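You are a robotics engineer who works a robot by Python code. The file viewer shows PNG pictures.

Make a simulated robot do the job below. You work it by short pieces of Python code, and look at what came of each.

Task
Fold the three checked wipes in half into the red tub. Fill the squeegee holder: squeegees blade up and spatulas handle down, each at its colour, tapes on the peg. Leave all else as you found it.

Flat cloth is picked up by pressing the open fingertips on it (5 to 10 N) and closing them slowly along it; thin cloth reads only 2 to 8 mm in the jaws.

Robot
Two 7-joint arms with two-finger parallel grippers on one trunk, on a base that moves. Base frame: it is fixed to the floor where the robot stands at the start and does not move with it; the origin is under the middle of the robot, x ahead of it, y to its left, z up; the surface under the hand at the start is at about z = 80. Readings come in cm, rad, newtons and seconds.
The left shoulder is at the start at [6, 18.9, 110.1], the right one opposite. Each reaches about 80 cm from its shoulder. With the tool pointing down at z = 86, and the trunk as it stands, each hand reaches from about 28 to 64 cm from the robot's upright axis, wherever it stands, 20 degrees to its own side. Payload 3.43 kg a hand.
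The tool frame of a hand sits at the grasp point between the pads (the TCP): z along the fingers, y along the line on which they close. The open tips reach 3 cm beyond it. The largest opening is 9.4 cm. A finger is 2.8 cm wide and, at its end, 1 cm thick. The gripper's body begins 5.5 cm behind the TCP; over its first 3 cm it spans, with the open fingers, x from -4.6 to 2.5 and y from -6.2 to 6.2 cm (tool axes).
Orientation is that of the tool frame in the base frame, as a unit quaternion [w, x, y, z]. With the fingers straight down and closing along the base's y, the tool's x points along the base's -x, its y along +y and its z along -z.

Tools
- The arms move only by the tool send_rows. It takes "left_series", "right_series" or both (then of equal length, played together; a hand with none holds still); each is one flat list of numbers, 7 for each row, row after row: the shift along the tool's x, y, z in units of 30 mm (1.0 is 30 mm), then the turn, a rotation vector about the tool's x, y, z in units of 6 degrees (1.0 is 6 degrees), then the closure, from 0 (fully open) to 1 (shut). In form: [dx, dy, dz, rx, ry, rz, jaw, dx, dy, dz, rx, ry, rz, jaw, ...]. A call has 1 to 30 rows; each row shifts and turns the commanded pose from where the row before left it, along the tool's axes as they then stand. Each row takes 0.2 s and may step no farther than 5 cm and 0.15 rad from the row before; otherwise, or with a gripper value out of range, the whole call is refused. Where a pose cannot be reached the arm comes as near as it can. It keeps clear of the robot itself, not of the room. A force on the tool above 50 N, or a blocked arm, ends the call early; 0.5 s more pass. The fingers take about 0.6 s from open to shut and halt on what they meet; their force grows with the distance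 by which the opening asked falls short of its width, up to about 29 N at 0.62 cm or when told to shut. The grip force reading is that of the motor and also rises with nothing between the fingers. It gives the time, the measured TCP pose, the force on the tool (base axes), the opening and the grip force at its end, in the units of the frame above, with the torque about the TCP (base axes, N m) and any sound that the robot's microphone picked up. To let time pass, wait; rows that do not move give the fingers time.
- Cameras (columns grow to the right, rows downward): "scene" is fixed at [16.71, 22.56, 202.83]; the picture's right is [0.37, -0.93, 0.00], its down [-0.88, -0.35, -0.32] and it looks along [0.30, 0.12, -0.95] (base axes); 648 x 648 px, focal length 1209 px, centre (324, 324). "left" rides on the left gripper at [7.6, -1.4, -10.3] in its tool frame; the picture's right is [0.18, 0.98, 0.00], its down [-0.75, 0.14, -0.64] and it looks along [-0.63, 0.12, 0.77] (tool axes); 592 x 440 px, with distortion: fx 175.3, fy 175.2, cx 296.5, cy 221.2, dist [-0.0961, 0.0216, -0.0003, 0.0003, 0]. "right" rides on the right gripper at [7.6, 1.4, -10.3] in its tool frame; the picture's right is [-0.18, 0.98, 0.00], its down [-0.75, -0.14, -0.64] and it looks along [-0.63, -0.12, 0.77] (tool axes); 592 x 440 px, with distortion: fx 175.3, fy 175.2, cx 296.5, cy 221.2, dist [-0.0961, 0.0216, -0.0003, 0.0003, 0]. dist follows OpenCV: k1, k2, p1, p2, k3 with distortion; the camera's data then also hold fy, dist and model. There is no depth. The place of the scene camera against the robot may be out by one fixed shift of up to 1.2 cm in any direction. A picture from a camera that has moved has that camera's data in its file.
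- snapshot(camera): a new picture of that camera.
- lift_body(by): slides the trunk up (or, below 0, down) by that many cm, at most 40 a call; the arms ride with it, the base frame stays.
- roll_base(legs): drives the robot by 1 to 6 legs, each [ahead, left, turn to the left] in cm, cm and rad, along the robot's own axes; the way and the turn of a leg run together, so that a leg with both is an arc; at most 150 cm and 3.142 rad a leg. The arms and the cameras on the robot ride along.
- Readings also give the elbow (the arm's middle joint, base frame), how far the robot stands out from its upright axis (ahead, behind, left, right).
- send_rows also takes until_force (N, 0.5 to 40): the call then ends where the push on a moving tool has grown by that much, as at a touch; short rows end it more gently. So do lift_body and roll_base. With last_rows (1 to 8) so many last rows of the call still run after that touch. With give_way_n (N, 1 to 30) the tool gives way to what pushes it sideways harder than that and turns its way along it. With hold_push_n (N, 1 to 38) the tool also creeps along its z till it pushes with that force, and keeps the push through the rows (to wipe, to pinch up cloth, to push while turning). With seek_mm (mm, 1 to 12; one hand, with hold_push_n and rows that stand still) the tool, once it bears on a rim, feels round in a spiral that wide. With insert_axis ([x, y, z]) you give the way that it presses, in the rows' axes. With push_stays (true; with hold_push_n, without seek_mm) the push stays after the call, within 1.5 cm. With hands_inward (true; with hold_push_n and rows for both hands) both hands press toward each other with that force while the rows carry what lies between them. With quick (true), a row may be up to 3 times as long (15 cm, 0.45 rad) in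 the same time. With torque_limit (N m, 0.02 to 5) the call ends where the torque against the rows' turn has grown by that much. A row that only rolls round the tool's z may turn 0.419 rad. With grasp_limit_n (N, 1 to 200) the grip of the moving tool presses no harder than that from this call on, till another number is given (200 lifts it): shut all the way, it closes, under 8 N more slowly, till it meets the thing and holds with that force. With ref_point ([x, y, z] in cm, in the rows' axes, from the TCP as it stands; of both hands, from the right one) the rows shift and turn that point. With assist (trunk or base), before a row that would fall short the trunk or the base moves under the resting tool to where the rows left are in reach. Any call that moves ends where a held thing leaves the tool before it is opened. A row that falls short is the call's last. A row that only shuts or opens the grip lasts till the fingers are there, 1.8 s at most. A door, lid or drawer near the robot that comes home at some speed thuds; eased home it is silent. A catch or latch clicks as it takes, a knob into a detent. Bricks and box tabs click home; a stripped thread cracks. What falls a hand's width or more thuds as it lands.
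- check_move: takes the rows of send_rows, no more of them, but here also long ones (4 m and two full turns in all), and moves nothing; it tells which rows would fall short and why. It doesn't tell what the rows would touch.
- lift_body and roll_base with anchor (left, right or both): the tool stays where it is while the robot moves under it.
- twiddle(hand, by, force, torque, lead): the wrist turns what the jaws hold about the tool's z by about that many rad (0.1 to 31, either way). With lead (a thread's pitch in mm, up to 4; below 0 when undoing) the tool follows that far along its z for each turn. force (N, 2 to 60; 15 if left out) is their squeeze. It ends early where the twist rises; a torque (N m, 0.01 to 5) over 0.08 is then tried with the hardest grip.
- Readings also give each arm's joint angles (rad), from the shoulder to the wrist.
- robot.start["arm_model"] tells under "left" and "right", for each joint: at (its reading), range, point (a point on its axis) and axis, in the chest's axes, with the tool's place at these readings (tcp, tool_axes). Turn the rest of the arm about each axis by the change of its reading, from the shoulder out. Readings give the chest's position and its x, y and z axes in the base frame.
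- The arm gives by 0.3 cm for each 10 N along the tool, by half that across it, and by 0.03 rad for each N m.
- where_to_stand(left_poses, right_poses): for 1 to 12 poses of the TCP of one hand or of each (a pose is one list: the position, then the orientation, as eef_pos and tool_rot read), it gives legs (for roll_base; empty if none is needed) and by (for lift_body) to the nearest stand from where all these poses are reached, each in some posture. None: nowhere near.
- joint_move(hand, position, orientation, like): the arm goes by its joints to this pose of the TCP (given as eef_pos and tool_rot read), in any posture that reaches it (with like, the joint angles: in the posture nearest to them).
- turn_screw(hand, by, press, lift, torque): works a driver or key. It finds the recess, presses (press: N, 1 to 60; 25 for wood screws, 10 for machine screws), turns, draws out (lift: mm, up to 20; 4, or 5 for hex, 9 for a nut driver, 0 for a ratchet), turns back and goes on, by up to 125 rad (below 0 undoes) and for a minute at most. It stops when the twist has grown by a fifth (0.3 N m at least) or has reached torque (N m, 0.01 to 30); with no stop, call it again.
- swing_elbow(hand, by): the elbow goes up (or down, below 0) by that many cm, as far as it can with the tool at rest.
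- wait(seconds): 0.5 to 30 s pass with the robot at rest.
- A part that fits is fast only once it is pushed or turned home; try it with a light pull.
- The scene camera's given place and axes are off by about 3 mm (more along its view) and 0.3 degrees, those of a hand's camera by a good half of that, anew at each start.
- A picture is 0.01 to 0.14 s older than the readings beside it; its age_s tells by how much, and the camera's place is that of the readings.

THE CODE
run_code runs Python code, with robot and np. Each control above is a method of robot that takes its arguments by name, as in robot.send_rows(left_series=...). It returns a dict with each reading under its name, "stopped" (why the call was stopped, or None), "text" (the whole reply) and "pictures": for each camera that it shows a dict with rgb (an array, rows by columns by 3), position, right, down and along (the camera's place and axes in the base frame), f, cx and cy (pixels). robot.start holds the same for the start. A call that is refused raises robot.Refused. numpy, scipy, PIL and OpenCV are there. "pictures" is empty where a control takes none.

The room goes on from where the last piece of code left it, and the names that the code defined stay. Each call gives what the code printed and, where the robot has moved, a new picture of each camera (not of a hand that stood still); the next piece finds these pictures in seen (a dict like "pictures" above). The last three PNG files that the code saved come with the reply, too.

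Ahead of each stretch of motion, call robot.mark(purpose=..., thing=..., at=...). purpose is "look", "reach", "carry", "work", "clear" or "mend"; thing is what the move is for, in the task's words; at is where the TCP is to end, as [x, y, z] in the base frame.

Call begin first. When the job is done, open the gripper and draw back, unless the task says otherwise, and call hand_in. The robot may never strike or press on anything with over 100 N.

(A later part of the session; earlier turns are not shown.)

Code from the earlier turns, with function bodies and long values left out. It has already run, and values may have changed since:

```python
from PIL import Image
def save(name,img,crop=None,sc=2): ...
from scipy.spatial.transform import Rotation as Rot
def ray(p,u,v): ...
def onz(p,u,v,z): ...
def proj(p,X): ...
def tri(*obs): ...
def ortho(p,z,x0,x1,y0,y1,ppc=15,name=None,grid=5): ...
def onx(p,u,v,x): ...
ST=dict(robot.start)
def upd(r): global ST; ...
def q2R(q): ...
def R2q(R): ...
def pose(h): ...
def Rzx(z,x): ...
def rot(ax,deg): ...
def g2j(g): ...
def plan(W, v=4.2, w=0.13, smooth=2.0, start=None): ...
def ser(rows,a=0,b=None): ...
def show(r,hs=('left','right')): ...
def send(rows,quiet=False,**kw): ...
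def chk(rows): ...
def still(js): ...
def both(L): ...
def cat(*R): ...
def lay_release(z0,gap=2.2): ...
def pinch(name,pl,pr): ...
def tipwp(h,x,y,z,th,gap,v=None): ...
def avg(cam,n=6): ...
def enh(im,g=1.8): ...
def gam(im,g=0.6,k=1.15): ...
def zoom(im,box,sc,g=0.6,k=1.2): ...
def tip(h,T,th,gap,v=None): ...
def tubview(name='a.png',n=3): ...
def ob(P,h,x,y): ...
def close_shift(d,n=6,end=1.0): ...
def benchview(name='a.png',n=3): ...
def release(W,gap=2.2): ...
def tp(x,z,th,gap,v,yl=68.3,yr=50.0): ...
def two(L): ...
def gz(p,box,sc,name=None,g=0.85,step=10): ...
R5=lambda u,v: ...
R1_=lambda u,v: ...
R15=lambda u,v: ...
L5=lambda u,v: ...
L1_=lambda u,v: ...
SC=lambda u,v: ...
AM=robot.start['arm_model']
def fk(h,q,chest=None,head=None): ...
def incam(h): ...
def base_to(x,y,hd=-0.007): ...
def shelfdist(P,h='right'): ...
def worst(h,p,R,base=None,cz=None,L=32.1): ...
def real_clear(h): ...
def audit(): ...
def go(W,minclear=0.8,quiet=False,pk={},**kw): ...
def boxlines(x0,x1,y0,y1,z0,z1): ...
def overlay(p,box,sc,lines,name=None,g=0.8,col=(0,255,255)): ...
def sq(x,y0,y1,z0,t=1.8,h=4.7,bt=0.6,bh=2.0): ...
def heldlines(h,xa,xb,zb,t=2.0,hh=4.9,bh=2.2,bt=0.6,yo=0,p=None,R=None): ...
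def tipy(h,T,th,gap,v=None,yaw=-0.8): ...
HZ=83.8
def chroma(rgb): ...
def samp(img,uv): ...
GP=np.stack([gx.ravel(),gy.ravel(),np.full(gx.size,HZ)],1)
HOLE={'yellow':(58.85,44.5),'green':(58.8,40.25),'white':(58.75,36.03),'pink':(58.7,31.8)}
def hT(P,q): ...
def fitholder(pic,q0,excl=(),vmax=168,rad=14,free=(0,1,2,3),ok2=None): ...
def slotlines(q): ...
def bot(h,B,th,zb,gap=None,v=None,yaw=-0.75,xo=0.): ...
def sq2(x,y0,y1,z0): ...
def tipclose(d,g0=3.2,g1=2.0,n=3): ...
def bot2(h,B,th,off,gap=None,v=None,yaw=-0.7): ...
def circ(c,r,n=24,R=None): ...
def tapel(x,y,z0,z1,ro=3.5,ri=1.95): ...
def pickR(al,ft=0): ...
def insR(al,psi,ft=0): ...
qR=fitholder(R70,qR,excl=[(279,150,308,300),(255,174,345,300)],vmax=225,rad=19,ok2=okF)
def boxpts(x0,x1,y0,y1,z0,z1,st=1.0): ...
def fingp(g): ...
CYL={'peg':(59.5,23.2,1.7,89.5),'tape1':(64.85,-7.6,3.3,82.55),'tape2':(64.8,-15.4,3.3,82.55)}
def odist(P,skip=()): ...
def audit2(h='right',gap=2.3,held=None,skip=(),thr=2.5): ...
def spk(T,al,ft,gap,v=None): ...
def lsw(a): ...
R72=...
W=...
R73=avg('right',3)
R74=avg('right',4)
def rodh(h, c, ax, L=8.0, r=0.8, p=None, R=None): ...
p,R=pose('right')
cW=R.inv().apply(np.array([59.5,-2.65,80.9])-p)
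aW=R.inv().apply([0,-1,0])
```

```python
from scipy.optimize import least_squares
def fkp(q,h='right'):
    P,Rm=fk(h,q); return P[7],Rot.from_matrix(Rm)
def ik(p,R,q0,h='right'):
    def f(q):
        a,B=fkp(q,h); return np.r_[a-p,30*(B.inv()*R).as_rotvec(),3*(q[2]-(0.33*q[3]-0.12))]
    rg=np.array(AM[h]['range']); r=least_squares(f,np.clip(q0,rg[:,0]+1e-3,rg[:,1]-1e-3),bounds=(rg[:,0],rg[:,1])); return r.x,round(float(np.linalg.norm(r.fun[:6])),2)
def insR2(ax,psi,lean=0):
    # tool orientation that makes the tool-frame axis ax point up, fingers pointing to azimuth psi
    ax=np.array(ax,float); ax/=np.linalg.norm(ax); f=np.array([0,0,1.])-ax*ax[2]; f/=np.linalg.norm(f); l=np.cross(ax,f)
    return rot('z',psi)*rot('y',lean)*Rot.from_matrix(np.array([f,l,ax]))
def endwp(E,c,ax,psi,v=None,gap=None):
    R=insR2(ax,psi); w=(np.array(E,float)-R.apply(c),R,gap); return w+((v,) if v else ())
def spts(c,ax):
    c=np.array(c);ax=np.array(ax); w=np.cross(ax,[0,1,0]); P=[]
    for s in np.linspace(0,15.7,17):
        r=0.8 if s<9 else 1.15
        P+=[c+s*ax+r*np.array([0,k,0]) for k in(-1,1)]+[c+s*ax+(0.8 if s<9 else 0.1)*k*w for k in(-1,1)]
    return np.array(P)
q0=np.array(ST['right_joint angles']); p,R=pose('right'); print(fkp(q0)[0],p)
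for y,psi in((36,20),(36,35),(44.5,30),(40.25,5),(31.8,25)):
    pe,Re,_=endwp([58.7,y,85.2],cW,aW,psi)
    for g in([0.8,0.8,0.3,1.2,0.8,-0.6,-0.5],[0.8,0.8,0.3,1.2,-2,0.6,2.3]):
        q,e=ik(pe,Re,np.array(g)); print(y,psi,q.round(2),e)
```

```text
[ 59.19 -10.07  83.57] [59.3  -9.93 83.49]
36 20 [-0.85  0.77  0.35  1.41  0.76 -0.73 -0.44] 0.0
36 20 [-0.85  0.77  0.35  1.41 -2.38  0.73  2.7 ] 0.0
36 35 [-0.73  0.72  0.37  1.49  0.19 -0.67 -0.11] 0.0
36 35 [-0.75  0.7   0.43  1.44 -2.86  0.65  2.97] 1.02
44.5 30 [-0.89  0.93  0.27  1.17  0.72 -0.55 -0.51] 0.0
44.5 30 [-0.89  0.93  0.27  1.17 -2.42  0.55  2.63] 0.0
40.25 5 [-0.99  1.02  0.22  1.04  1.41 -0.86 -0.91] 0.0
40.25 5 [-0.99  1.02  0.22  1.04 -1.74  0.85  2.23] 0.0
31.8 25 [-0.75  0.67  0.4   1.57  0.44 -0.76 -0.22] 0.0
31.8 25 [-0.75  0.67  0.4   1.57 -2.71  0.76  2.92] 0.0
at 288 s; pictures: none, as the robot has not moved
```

```python
def jpath(qa,qb,pa,pb,bulge=(0,0,0),n=10,gap=None,v=None,ease=None):
    # wrist joints go linearly; the TCP follows a bowed line from pa to pb
    out=[];q=qa.copy()
    for t in np.linspace(0,1,n+1)[1:]:
        s=t if ease is None else ease(t)
        w=qa[4:]+(qb[4:]-qa[4:])*s; P=np.array(pa)+(np.array(pb)-np.array(pa))*t+np.array(bulge)*4*t*(1-t)
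        def f(z):
            return np.r_[fkp(np.r_[z,w])[0]-P,3*(z[2]-(0.33*z[3]-0.12))]
        z=least_squares(f,q[:4]).x; q=np.r_[z,w]; R=fkp(q)[1]
        out.append((P,R,gap)+((v,) if v else ()))
    return out
def carry(c,ax,hole,psi,lift=(-1.0,0.5,4.5),bulge=(-7,0,2.5),z=85.0):
    p,R=pose('right'); p1=p+lift; R1=rot('y',-5)*R
    qa,e1=ik(p1,R1,np.array(ST['right_joint angles']))
    d=np.array([np.cos(np.radians(psi)),np.sin(np.radians(psi)),0])
    w2=endwp(np.array([hole[0],hole[1],z+1.2])-4*d,c,ax,psi); w3=endwp([hole[0],hole[1],z],c,ax,psi,1.8)
    qb,e2=ik(w2[0],w2[1],np.array([-0.85,0.8,0.3,1.3,0.8,-0.7,-0.5])); print(qa.round(2),e1,qb.round(2),e2)
    J=jpath(qa,qb,p1,w2[0],bulge); J[-1]=w2
    return {'right':[(p+np.array([0,0,1.5]),rot('y',-2)*R,None,1.2),(p1,R1,None,2.5)]+J+[w3]}
W=carry(cW,aW,(58.65,36.05),20)
rows=plan(W); audit(); audit2(gap=1.5,held=spts(cW,aW),skip=('rimF',)); c=chk(rows)
```

```text
[0.23 0.7  0.3  1.28 0.49 0.87 1.  ] 0.0 [-0.9   0.65  0.4   1.56  0.76 -0.8  -0.39] 0.0
clearance (shelf, wall): {'right': (5.3, 9.5)}
near: {('fing', 'bench'): (0.72, 0), ('fing', 'tape1'): (0.37, 0), ('fing', 'tape2'): (2.06, 0), ('held', 'bench'): (0.72, 0), ('held', 'rimR'): (1.35, 0), ('held', 'tape1'): (1.23, 0), ('held', 'tape2'): (0.83, 0), ('held', 'holder'): (1.3, 24)}
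rows 25 every row is in reach
at 288 s; pictures: scene
```

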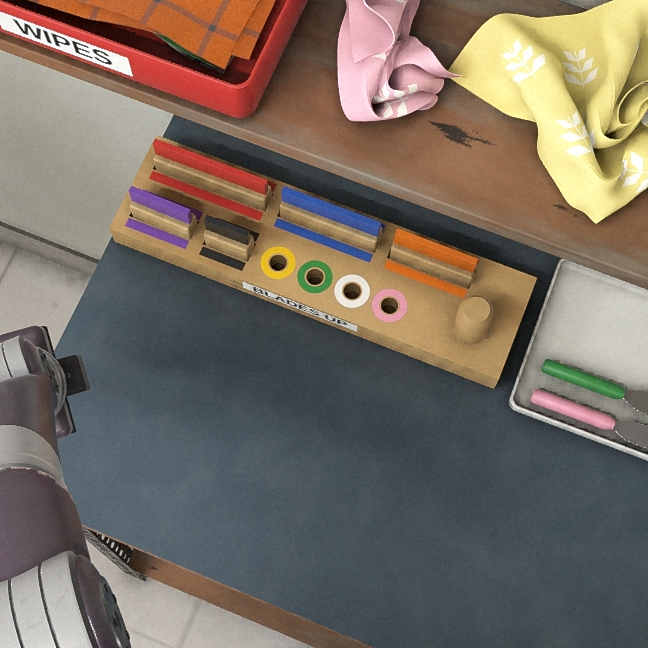

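```python
robot.mark(purpose='carry',thing='white spatula',at=[float(x) for x in W['right'][-1][0].round(1)])
r=send(rows)
R75=avg('right',4); S75=avg('scene',3); L75=avg('left',2)
overlay(R75,(170,40,420,260),4.5,rodh('right',cW,aW)+slotlines(qR)[20:],'o.png'); gz(S75,(260,200,440,360),6,'s.png')
p,R=pose('right'); print('end',p+R.apply(cW),R.apply(aW),R75['position'])
```

```text
t 293.5 stopped: None | base [2.5, 13.14, 0.004] chest z 104.37
  right [56.19, 35.19, 92.3] z [ 0.89  0.32 -0.34] y [-0.34  0.94 -0.  ] F [0.5, -1.6, 2.9] gap 1.47 gf 29.0 elbow [26.31, 14.99, 119.89] q [-0.855, 0.827, 0.232, 1.497, 0.747, -0.747, -0.41]
  > right joints allow a turn about the tool's z of: [3.491, -2.618]
end [58.61 36.13 85.02] [-0. -0.  1.] [44.17 32.4  88.59]
at 293 s; pictures: scene, right, o.png, s.png
```

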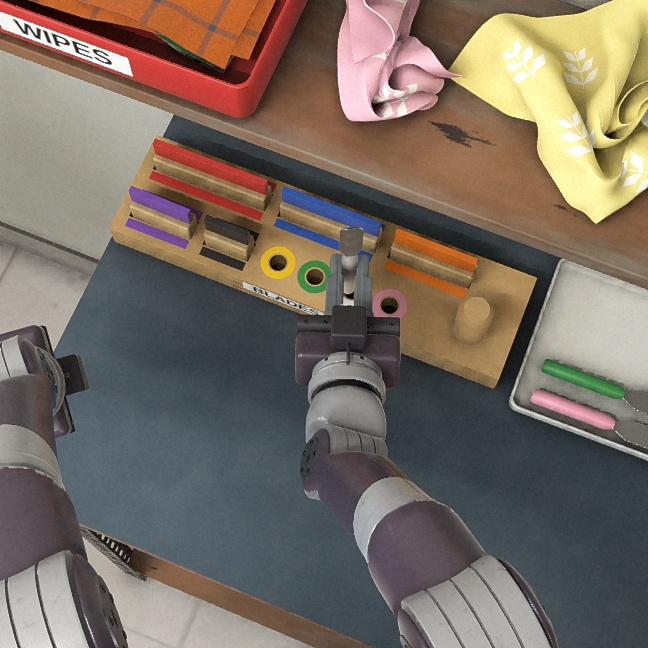

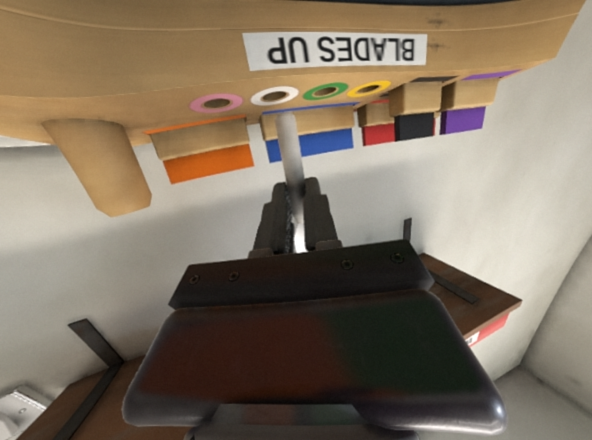

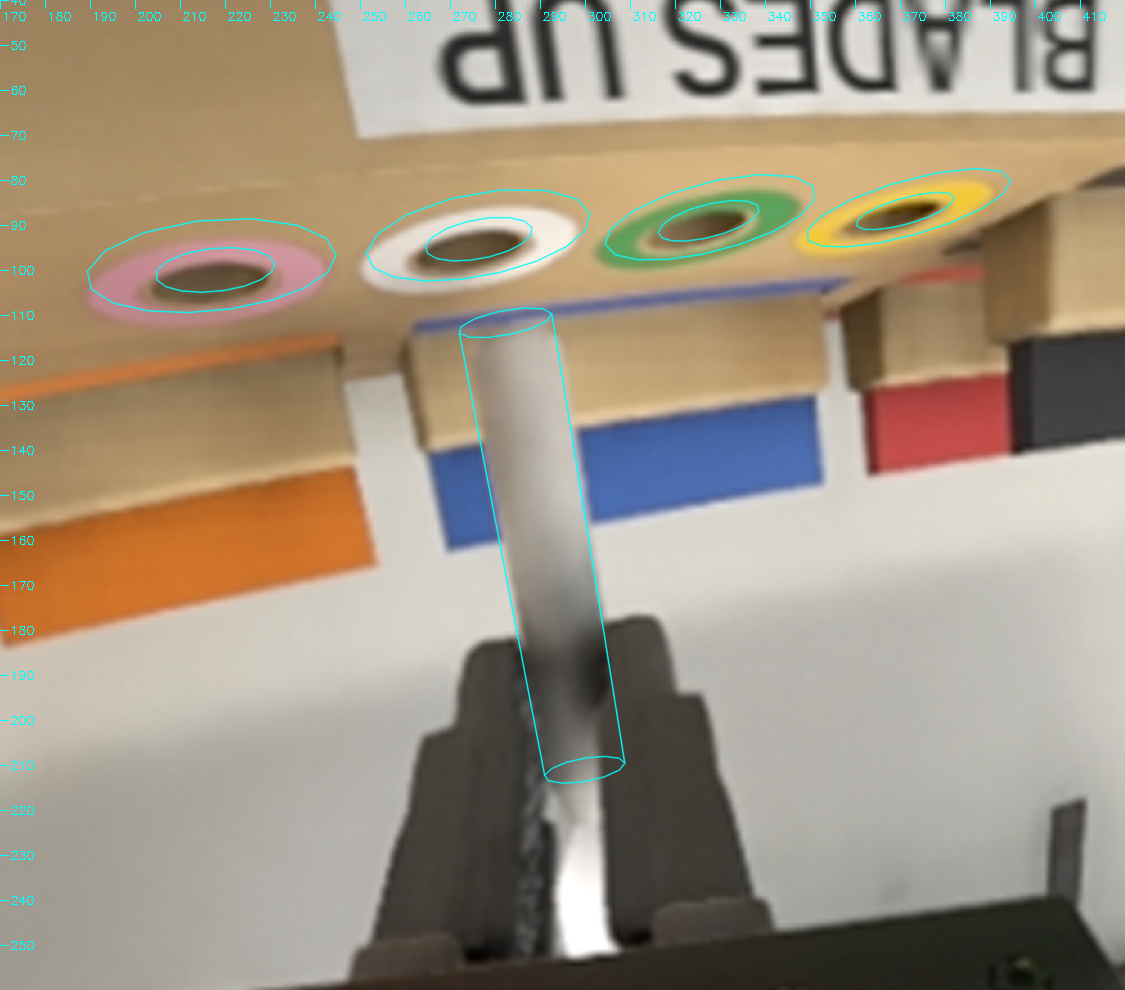

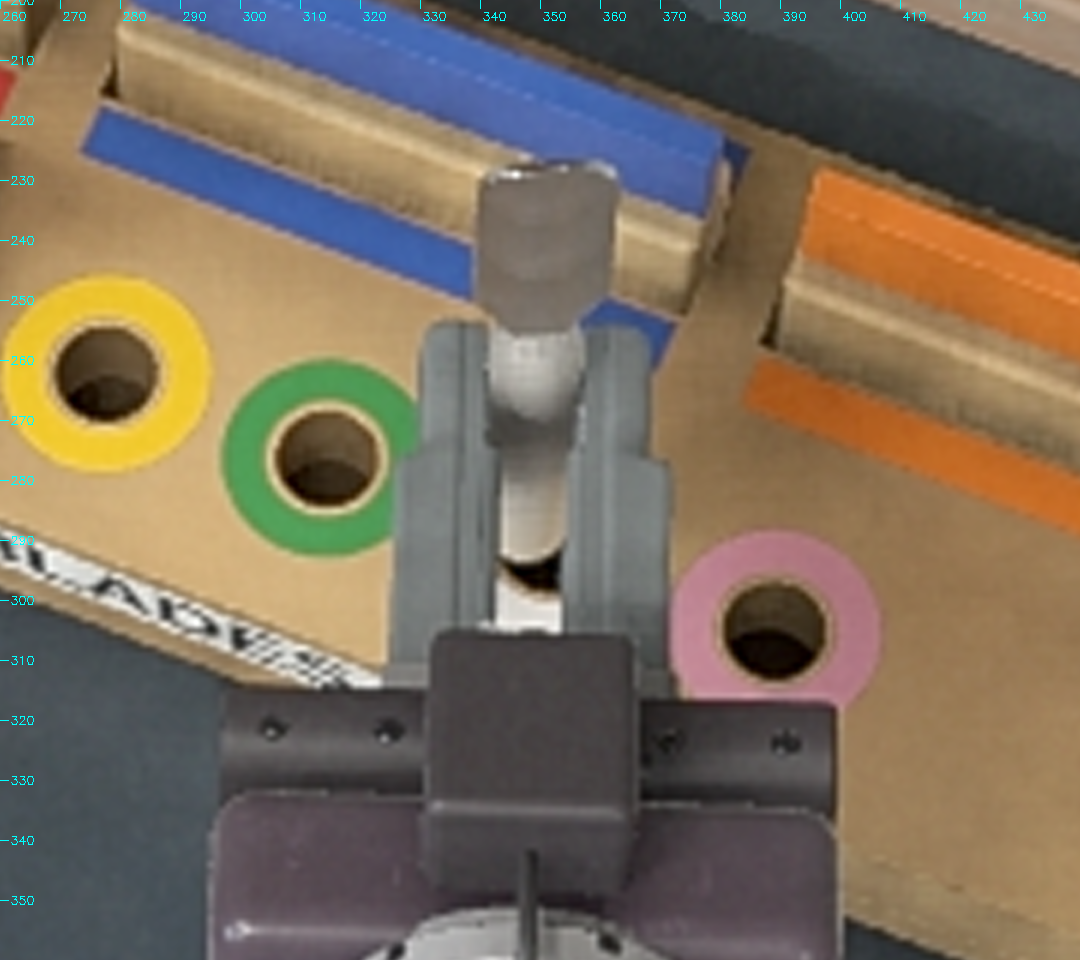

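```python
okH=(GP[:,0]<61.3)&(GP[:,1]<46.8)&(GP[:,1]>28.5)&(GP[:,0]>56.5)
qS=fitholder(R75,qR+[0.2,0,0.1,0],vmax=130,rad=19,ok2=okH)
qS2=fitholder(R75,np.r_[qS[:3],0.1],vmax=130,rad=19,ok2=okH,free=(0,1,2))
cW2=cW+[-0.03,0.07,0]
p,R=pose('right'); E=p+R.apply(cW2); H=hT([*HOLE['white'],HZ],qS2)[0]; print('hole',H,'end',E,'need',H-E)
a=overlay(R75,(180,70,400,130),7,rodh('right',cW2,aW)+slotlines(qS2)[20:],None)
dz=E[2]-H[2]
b=overlay(S75,(325,270,375,310),14,circ([*HOLE['white'],HZ],0.9)+circ([*HOLE['white'],HZ+dz+0.15],0.8),None); c=gz(S75,(325,270,375,310),14)
Image.fromarray(a).save('o.png'); Image.fromarray(np.hstack([b,c])).save('s.png')
```

```text
holder fit [ 0.16 -0.16 -0.01  1.02] ncc 0.953 n 5982
holder fit [ 0.16 -0.22 -0.    0.1 ] ncc 0.949 n 5982
hole [58.91 35.8  83.8 ] end [58.6  36.2  85.05] need [ 0.31 -0.4  -1.25]
at 293 s; pictures: o.png, s.png
```

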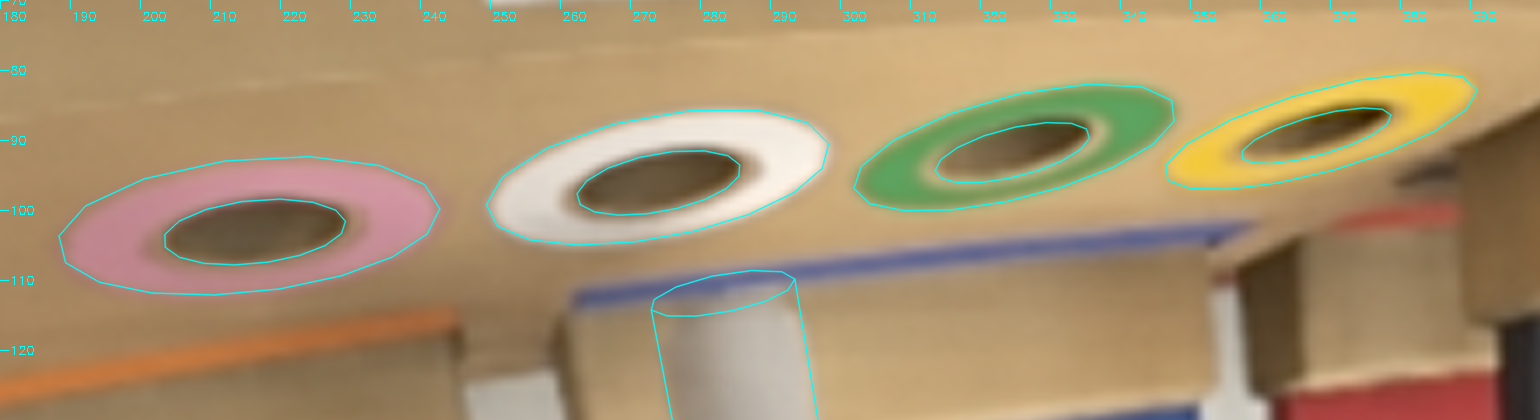

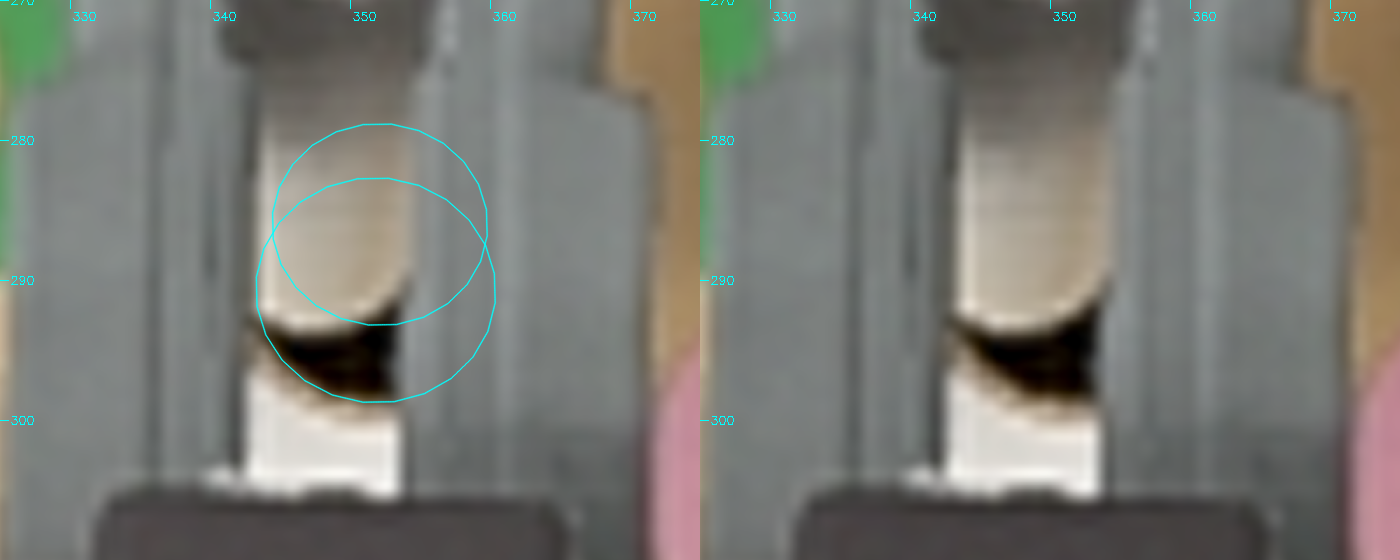

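```python
def insert(c,ax,psi,H,depth=3.2,uf=3):
    W={'right':[endwp([H[0],H[1],H[2]+0.45],c,ax,psi,0.55),endwp([H[0],H[1],H[2]-0.5],c,ax,psi,0.45),endwp([H[0],H[1],H[2]-depth],c,ax,psi,0.7)]}
    r=go(W,until_force=uf,pk=dict(smooth=1.0),minclear=0)
    p,R=pose('right'); print('end',p+R.apply(c),'depth',round(H[2]-(p+R.apply(c))[2],2)); return r
r=insert(cW2,aW,20,[58.88,35.78,83.8])
R76=avg('right',2); gz(R76,(170,40,420,260),4,'o.png');
```

```text
clearance (shelf, wall): {'right': (18.8, 19.0)}
rows 9 every row is in reach
t 296.1 stopped: stopped in row 9 (right hand): the force on the tool changed by as much as was asked; the commanded pose now lies on the row's line, as far along as the tool got | base [2.5, 13.14, 0.004] chest z 104.37
  right [56.53, 34.79, 88.44] z [ 0.89  0.33 -0.33] y [-0.35  0.94 -0.  ] F [0.8, -1.4, 3.8] gap 1.47 gf 29.4 elbow [27.4, 15.68, 117.1] q [-0.841, 0.906, 0.267, 1.449, 0.672, -0.796, -0.333]
  > right joints allow a turn about the tool's z of: [3.491, -2.618]
  > stopped in row 9 (right hand): the force on the tool changed by as much as was asked; the commanded pose now lies on the row's line, as far along as the tool got
  real clearance {'right': (19.7, 60.2)}
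end [58.97 35.84 81.2 ] depth 2.6
at 296 s; pictures: scene, right, o.png
```

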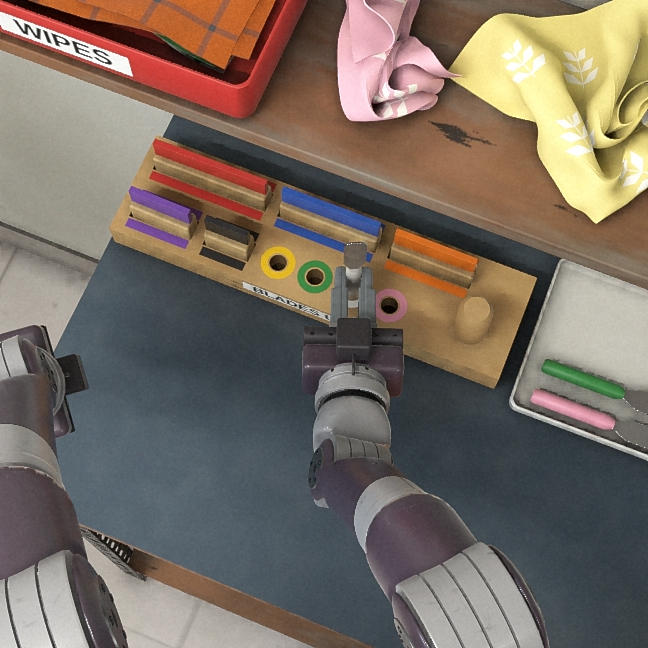

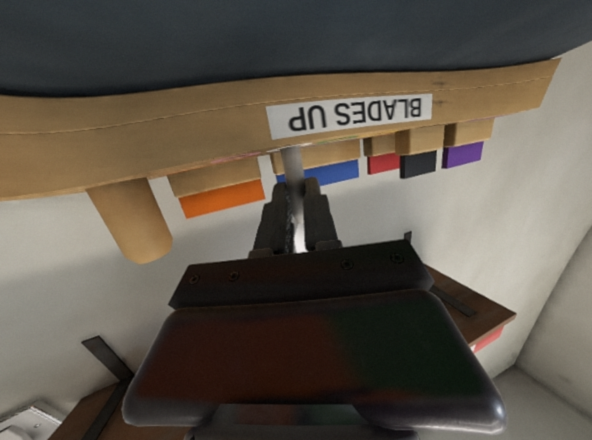

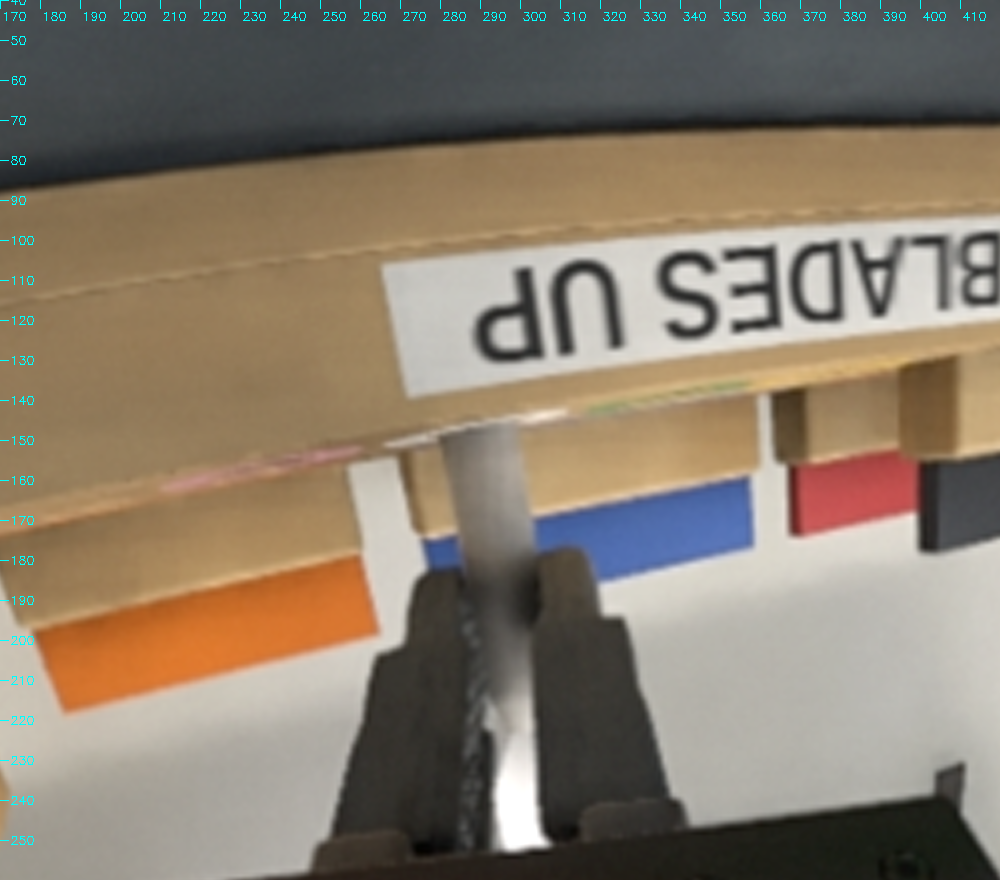

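```python
def back_to(psi,wend,above=(-1.5,0.5,3.5),bulge=(-6,0,2.5),gap=2.38):
    p,R=pose('right'); d=np.array([np.cos(np.radians(psi)),np.sin(np.radians(psi)),0])
    p0=p-2.2*d+[0,0,0.5]; p1=p-6*d+[0,0,2.5]
    qa,e1=ik(p1,R,np.array(ST['right_joint angles']))
    p2=wend[0]+above; R2=rot('y',-4)*wend[1]
    qb,e2=ik(p2,R2,np.array([0.2,0.7,0.3,1.3,0.45,0.87,1.0])); print(qa.round(2),e1,qb.round(2),e2)
    J=jpath(qa,qb,p1,p2,bulge,gap=gap); J[-1]=(p2,R2,gap)
    return {'right':[(p0,R,gap,1.5),(p1,R,gap,3.0)]+J+[wend]}
robot.mark(purpose='clear',thing='white spatula',at=[51,32.7,91])
r=send({'right':still([g2j(2.38)]*3)},quiet=True)
CYL['sp_white']=(58.75,35.9,1.15,96.8)
W=back_to(20,spk([56.55,-8.9,83.0],20,2,2.38,1.8))
rows=plan(W); audit2(gap=2.38)
robot.mark(purpose='reach',thing='yellow spatula',at=[56.9,-9.9,83.5])
r=go(W)
if r:
    R77=avg('right',4); print(R77['position']); ortho(R77,80.9,52,63,-14,8,70,'o.png',grid=1)
```

```text
[-0.91  0.68  0.42  1.63  0.7  -0.89 -0.29] 0.0 [0.24 0.59 0.34 1.39 0.49 0.87 0.99] 0.0
near: {('fing', 'sp_white'): (0.0, 0), ('fing', 'rimF'): (1.13, 24)}
clearance (shelf, wall): {'right': (6.2, 12.3)}
rows 25 every row is in reach
t 302.8 stopped: None | base [2.5, 13.14, 0.004] chest z 104.38
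  right [56.39, -10.0, 85.96] z [ 0.03  0.34 -0.94] y [ 1.   -0.    0.03] F [0.1, -0.8, 1.1] gap 2.37 gf 0.0 elbow [34.18, -11.79, 121.51] q [0.241, 0.805, 0.166, 1.363, 0.442, 0.908, 1.04]
  > right joints allow a turn about the tool's z of: [1.92, -4.014]
  real clearance {'right': (7.2, 43.8)}
[57.41 -6.28 98.26]
at 303 s; pictures: scene, right, o.png
```

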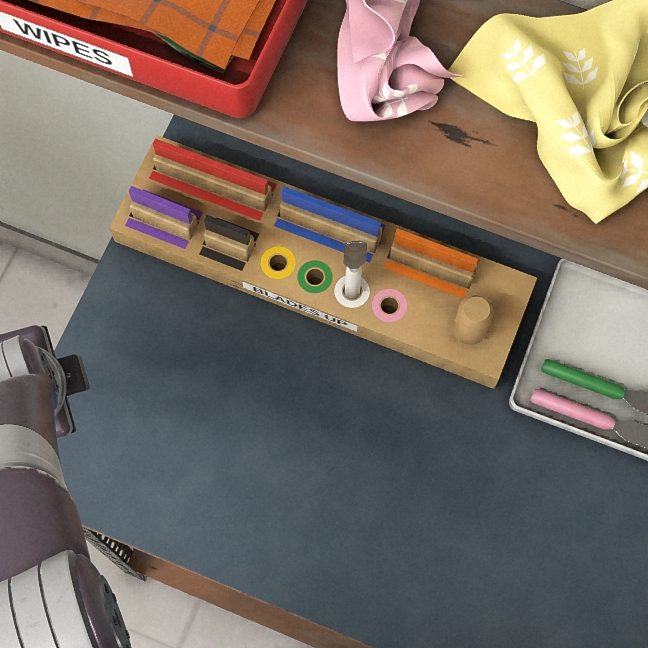

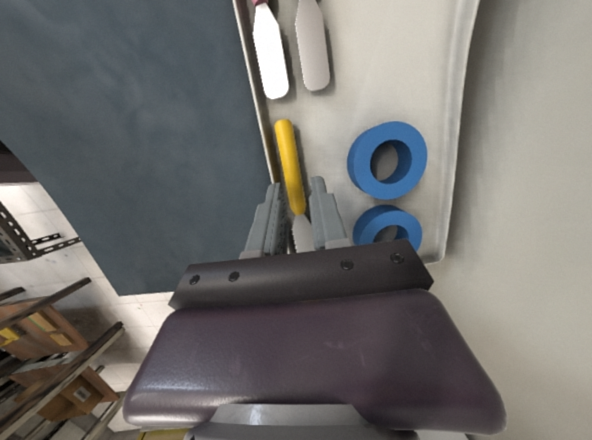

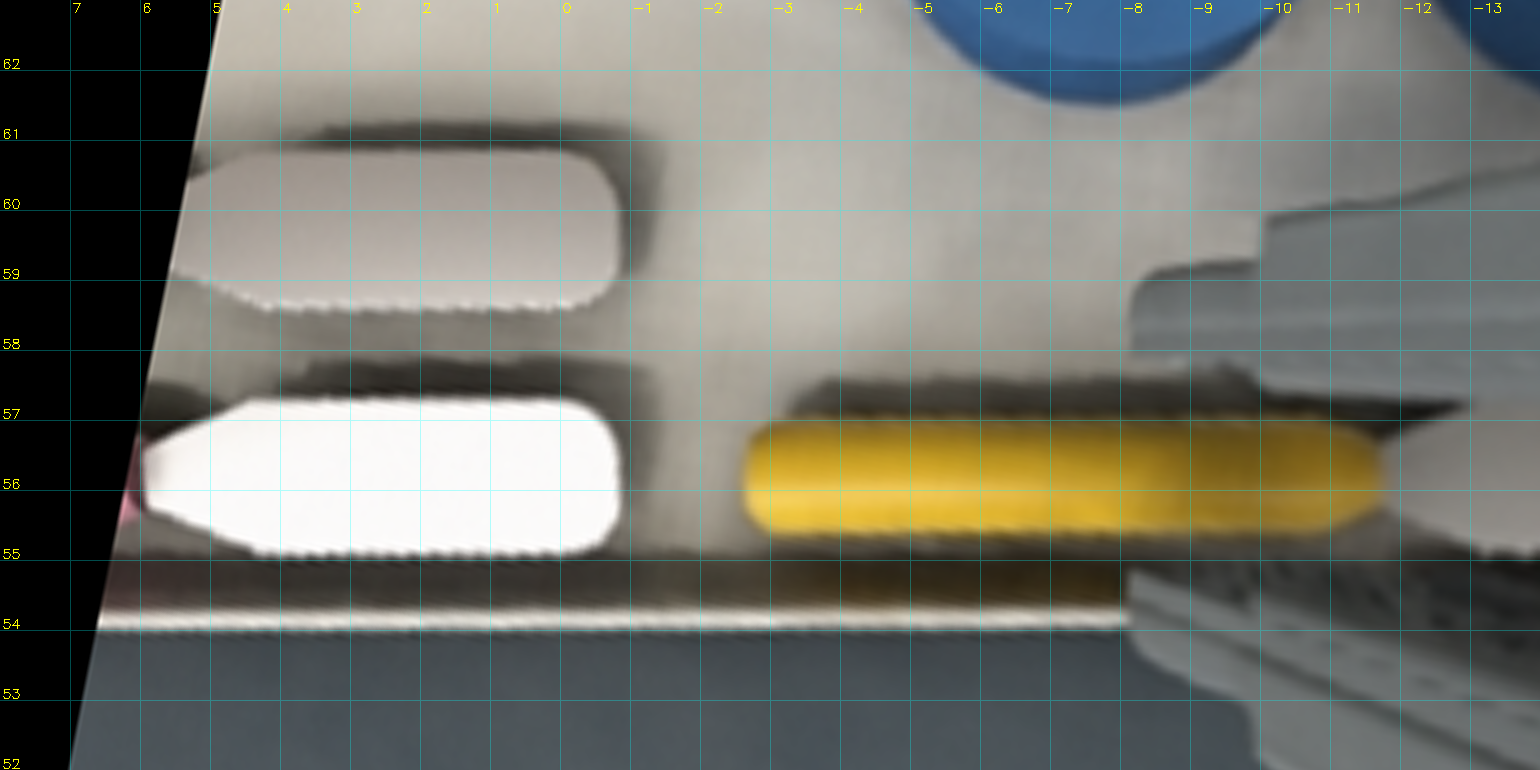

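```python
W={'right':[spk([56.55,-8.9,81.85],20,1,None,0.8),spk([56.9,-8.9,81.3],20,1,None,0.45),spk([57.1,-8.9,80.62],20,1,None,0.35)]}
r=go(W,until_force=3,pk=dict(smooth=1.5))
p,R=pose('right'); print('tips',p+R.apply([0,0,3]),'lowest',(p+R.apply(fingp(2.38)))[:,2].min())
R78=avg('right',3); gz(R78,(200,80,400,260),5,'o.png');
```

```text
clearance (shelf, wall): {'right': (6.9, 11.6)}
rows 7 every row is in reach
t 304.5 stopped: None | base [2.5, 13.14, 0.004] chest z 104.38
  right [57.03, -9.91, 83.48] z [ 0.02  0.34 -0.94] y [ 1.   -0.    0.02] F [-0.7, -1.1, 2.3] gap 2.38 gf 0.1 elbow [35.42, -12.01, 119.51] q [0.236, 0.88, 0.168, 1.307, 0.447, 0.899, 1.037]
  > right joints allow a turn about the tool's z of: [1.92, -4.014]
  real clearance {'right': (7.8, 44.9)}
tips [57.08 -8.88 80.66] lowest 80.15955582282142
at 305 s; pictures: scene, right, o.png
```

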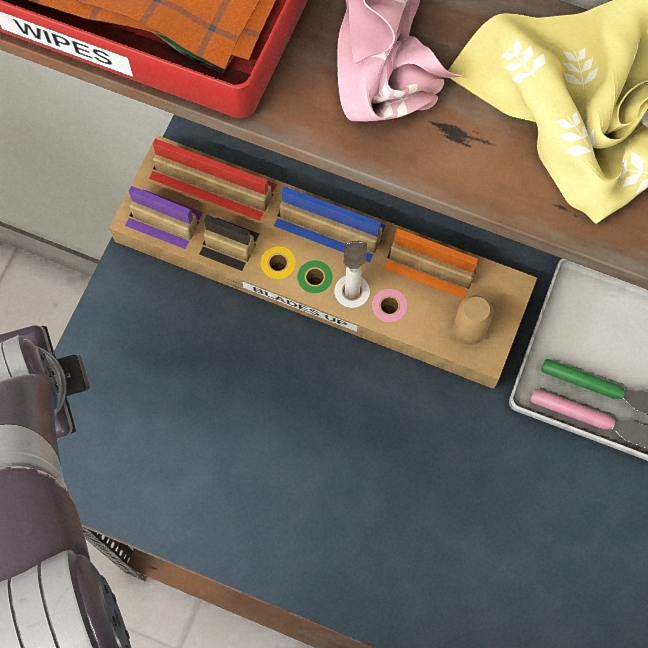

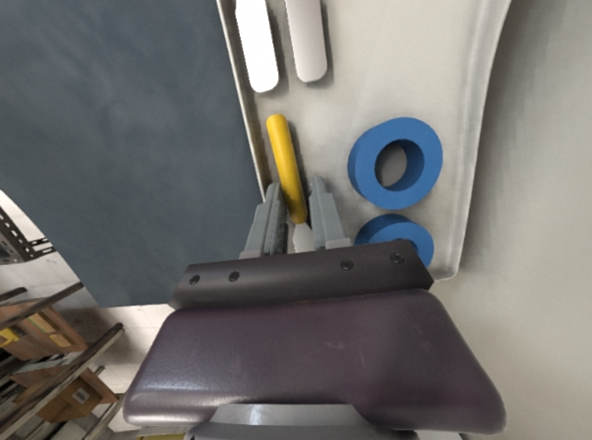

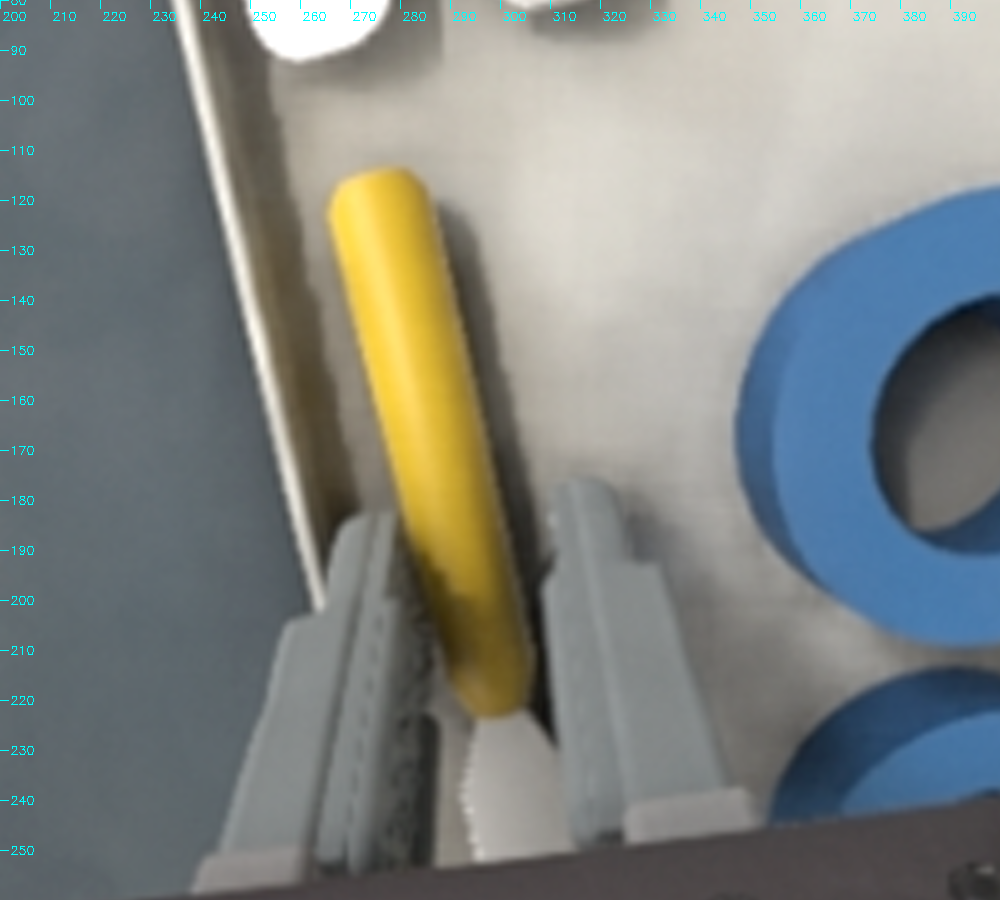

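```python
r=send(close_shift({'right':[0,0,0.05]},n=1,end=1.0))
R79=avg('right',3)
cY=cW2.copy(); aY=aW.copy()
overlay(R79,(240,90,350,250),7,rodh('right',cY,aY),'o.png');
W=carry(cY,aY,(58.98,44.25),25,bulge=(-6,0,2.5))
rows=plan(W); audit(); audit2(gap=1.5,held=spts(cY,aY)); c=chk(rows)
```

```text
t 305.5 stopped: None | base [2.5, 13.14, 0.004] chest z 104.37
  right [57.06, -9.88, 83.46] z [ 0.02  0.34 -0.94] y [1.   0.   0.02] F [0.1, -0.8, 1.1] gap 1.47 gf 29.1 elbow [35.49, -12.02, 119.4] q [0.234, 0.883, 0.166, 1.302, 0.443, 0.906, 1.038]
  > right joints allow a turn about the tool's z of: [1.92, -4.014]
[0.23 0.65 0.33 1.35 0.49 0.86 0.99] 0.0 [-0.96  0.82  0.31  1.32  0.86 -0.68 -0.55] 0.0
clearance (shelf, wall): {'right': (5.8, 11.6)}
near: {('body', 'sp_white'): (2.44, 25), ('fing', 'bench'): (0.75, 0), ('fing', 'rimF'): (1.16, 1), ('fing', 'frontsq'): (2.45, 25), ('held', 'bench'): (0.66, 0), ('held', 'rimF'): (1.9, 0), ('held', 'rimR'): (1.38, 0), ('held', 'holder'): (1.3, 25), ('held', 'frontsq'): (2.43, 25)}
rows 26 every row is in reach
at 306 s; pictures: scene, right, o.png
```

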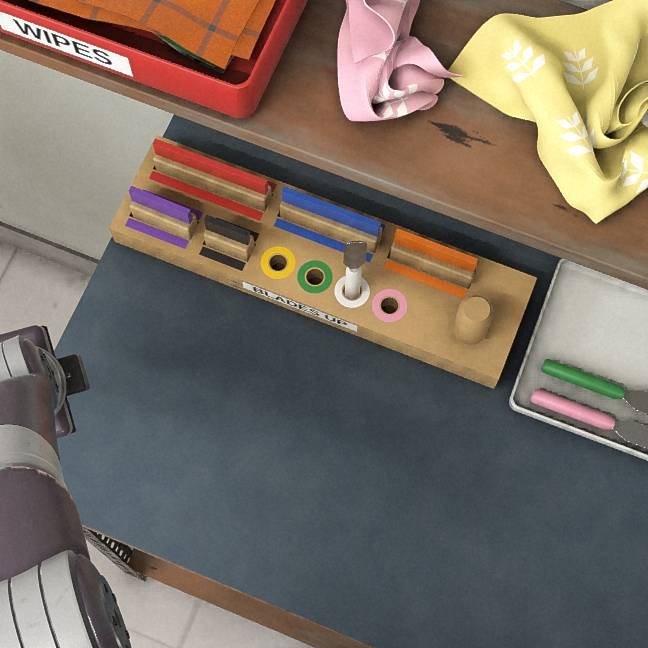

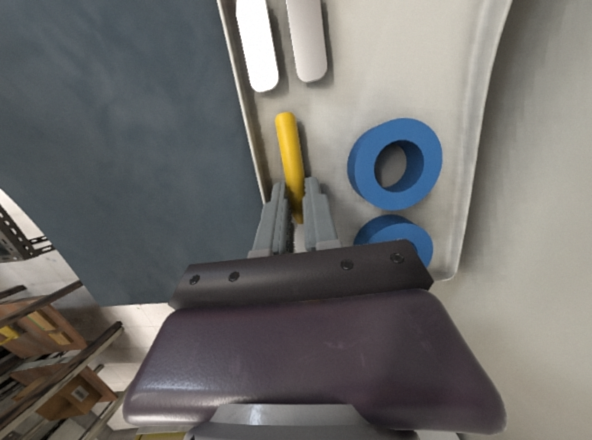

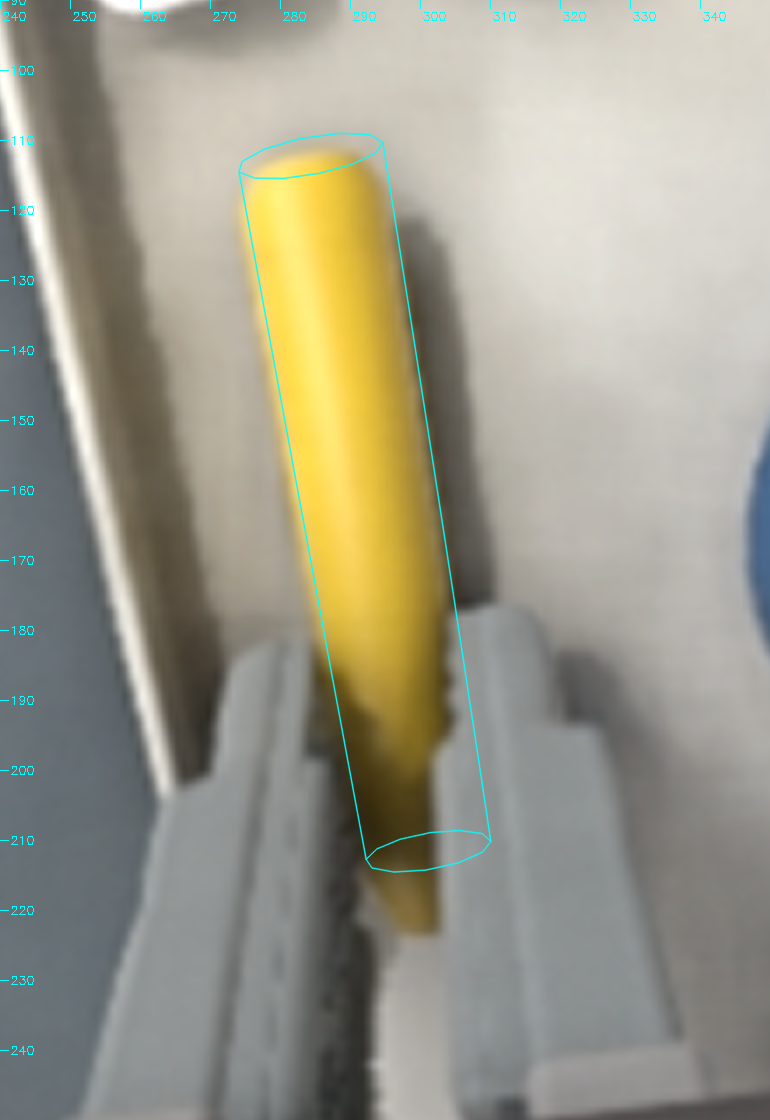

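```python
robot.mark(purpose='carry',thing='yellow spatula',at=[float(x) for x in W['right'][-1][0].round(1)])
r=send(rows)
def align(name,c,ax,q0,skip=()):
    Rp=avg('right',4); Sp=avg('scene',3)
    ok2=okH.copy()
    for k in skip: ok2&=np.hypot(GP[:,0]-HOLE[k][0],GP[:,1]-HOLE[k][1])>2.1
    for k in skip: ok2&=~((GP[:,0]>HOLE[k][0])&(abs(GP[:,1]-HOLE[k][1])<2.3))
    q=fitholder(Rp,q0,vmax=130,rad=19,ok2=ok2,free=(0,1,2))
    p,R=pose('right'); E=p+R.apply(c); H=hT([*HOLE[name],HZ],q)[0]; print('hole',H,'end',E,'need',H-E)
    a=overlay(Rp,(180,70,400,200),6,rodh('right',c,ax)+slotlines(q)[20:],None)
    u,v=proj(Sp,np.array([[*HOLE[name],HZ]]))[0].round().astype(int); box=(u-25,v-20,u+25,v+20)
    b=overlay(Sp,box,13,circ([*HOLE[name],HZ],0.9)+circ([*HOLE[name],HZ+E[2]-H[2]+0.15],0.8),None); d=gz(Sp,box,13)
    Image.fromarray(a).save('o.png'); Image.fromarray(np.hstack([b,d])).save('s.png'); return H,E,q
H,E,qS3=align('yellow',cY,aY,qS2,skip=('white',))
```

```text
t 311.6 stopped: None | base [2.5, 13.14, 0.004] chest z 104.35
  right [56.66, 43.02, 92.27] z [ 0.85  0.4  -0.34] y [-0.42  0.91 -0.  ] F [0.6, -1.8, 2.8] gap 1.47 gf 28.9 elbow [26.2, 17.69, 116.27] q [-0.918, 1.005, 0.138, 1.23, 0.876, -0.609, -0.604]
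  > right joints allow a turn about the tool's z of: [4.363, -2.443]
holder fit [ 0.13 -0.27  0.01  0.1 ] ncc 0.974 n 4220
hole [58.97 44.23 83.81] end [58.97 44.23 85.02] need [ 0.01 -0.01 -1.21]
at 312 s; pictures: scene, right, o.png, s.png
```

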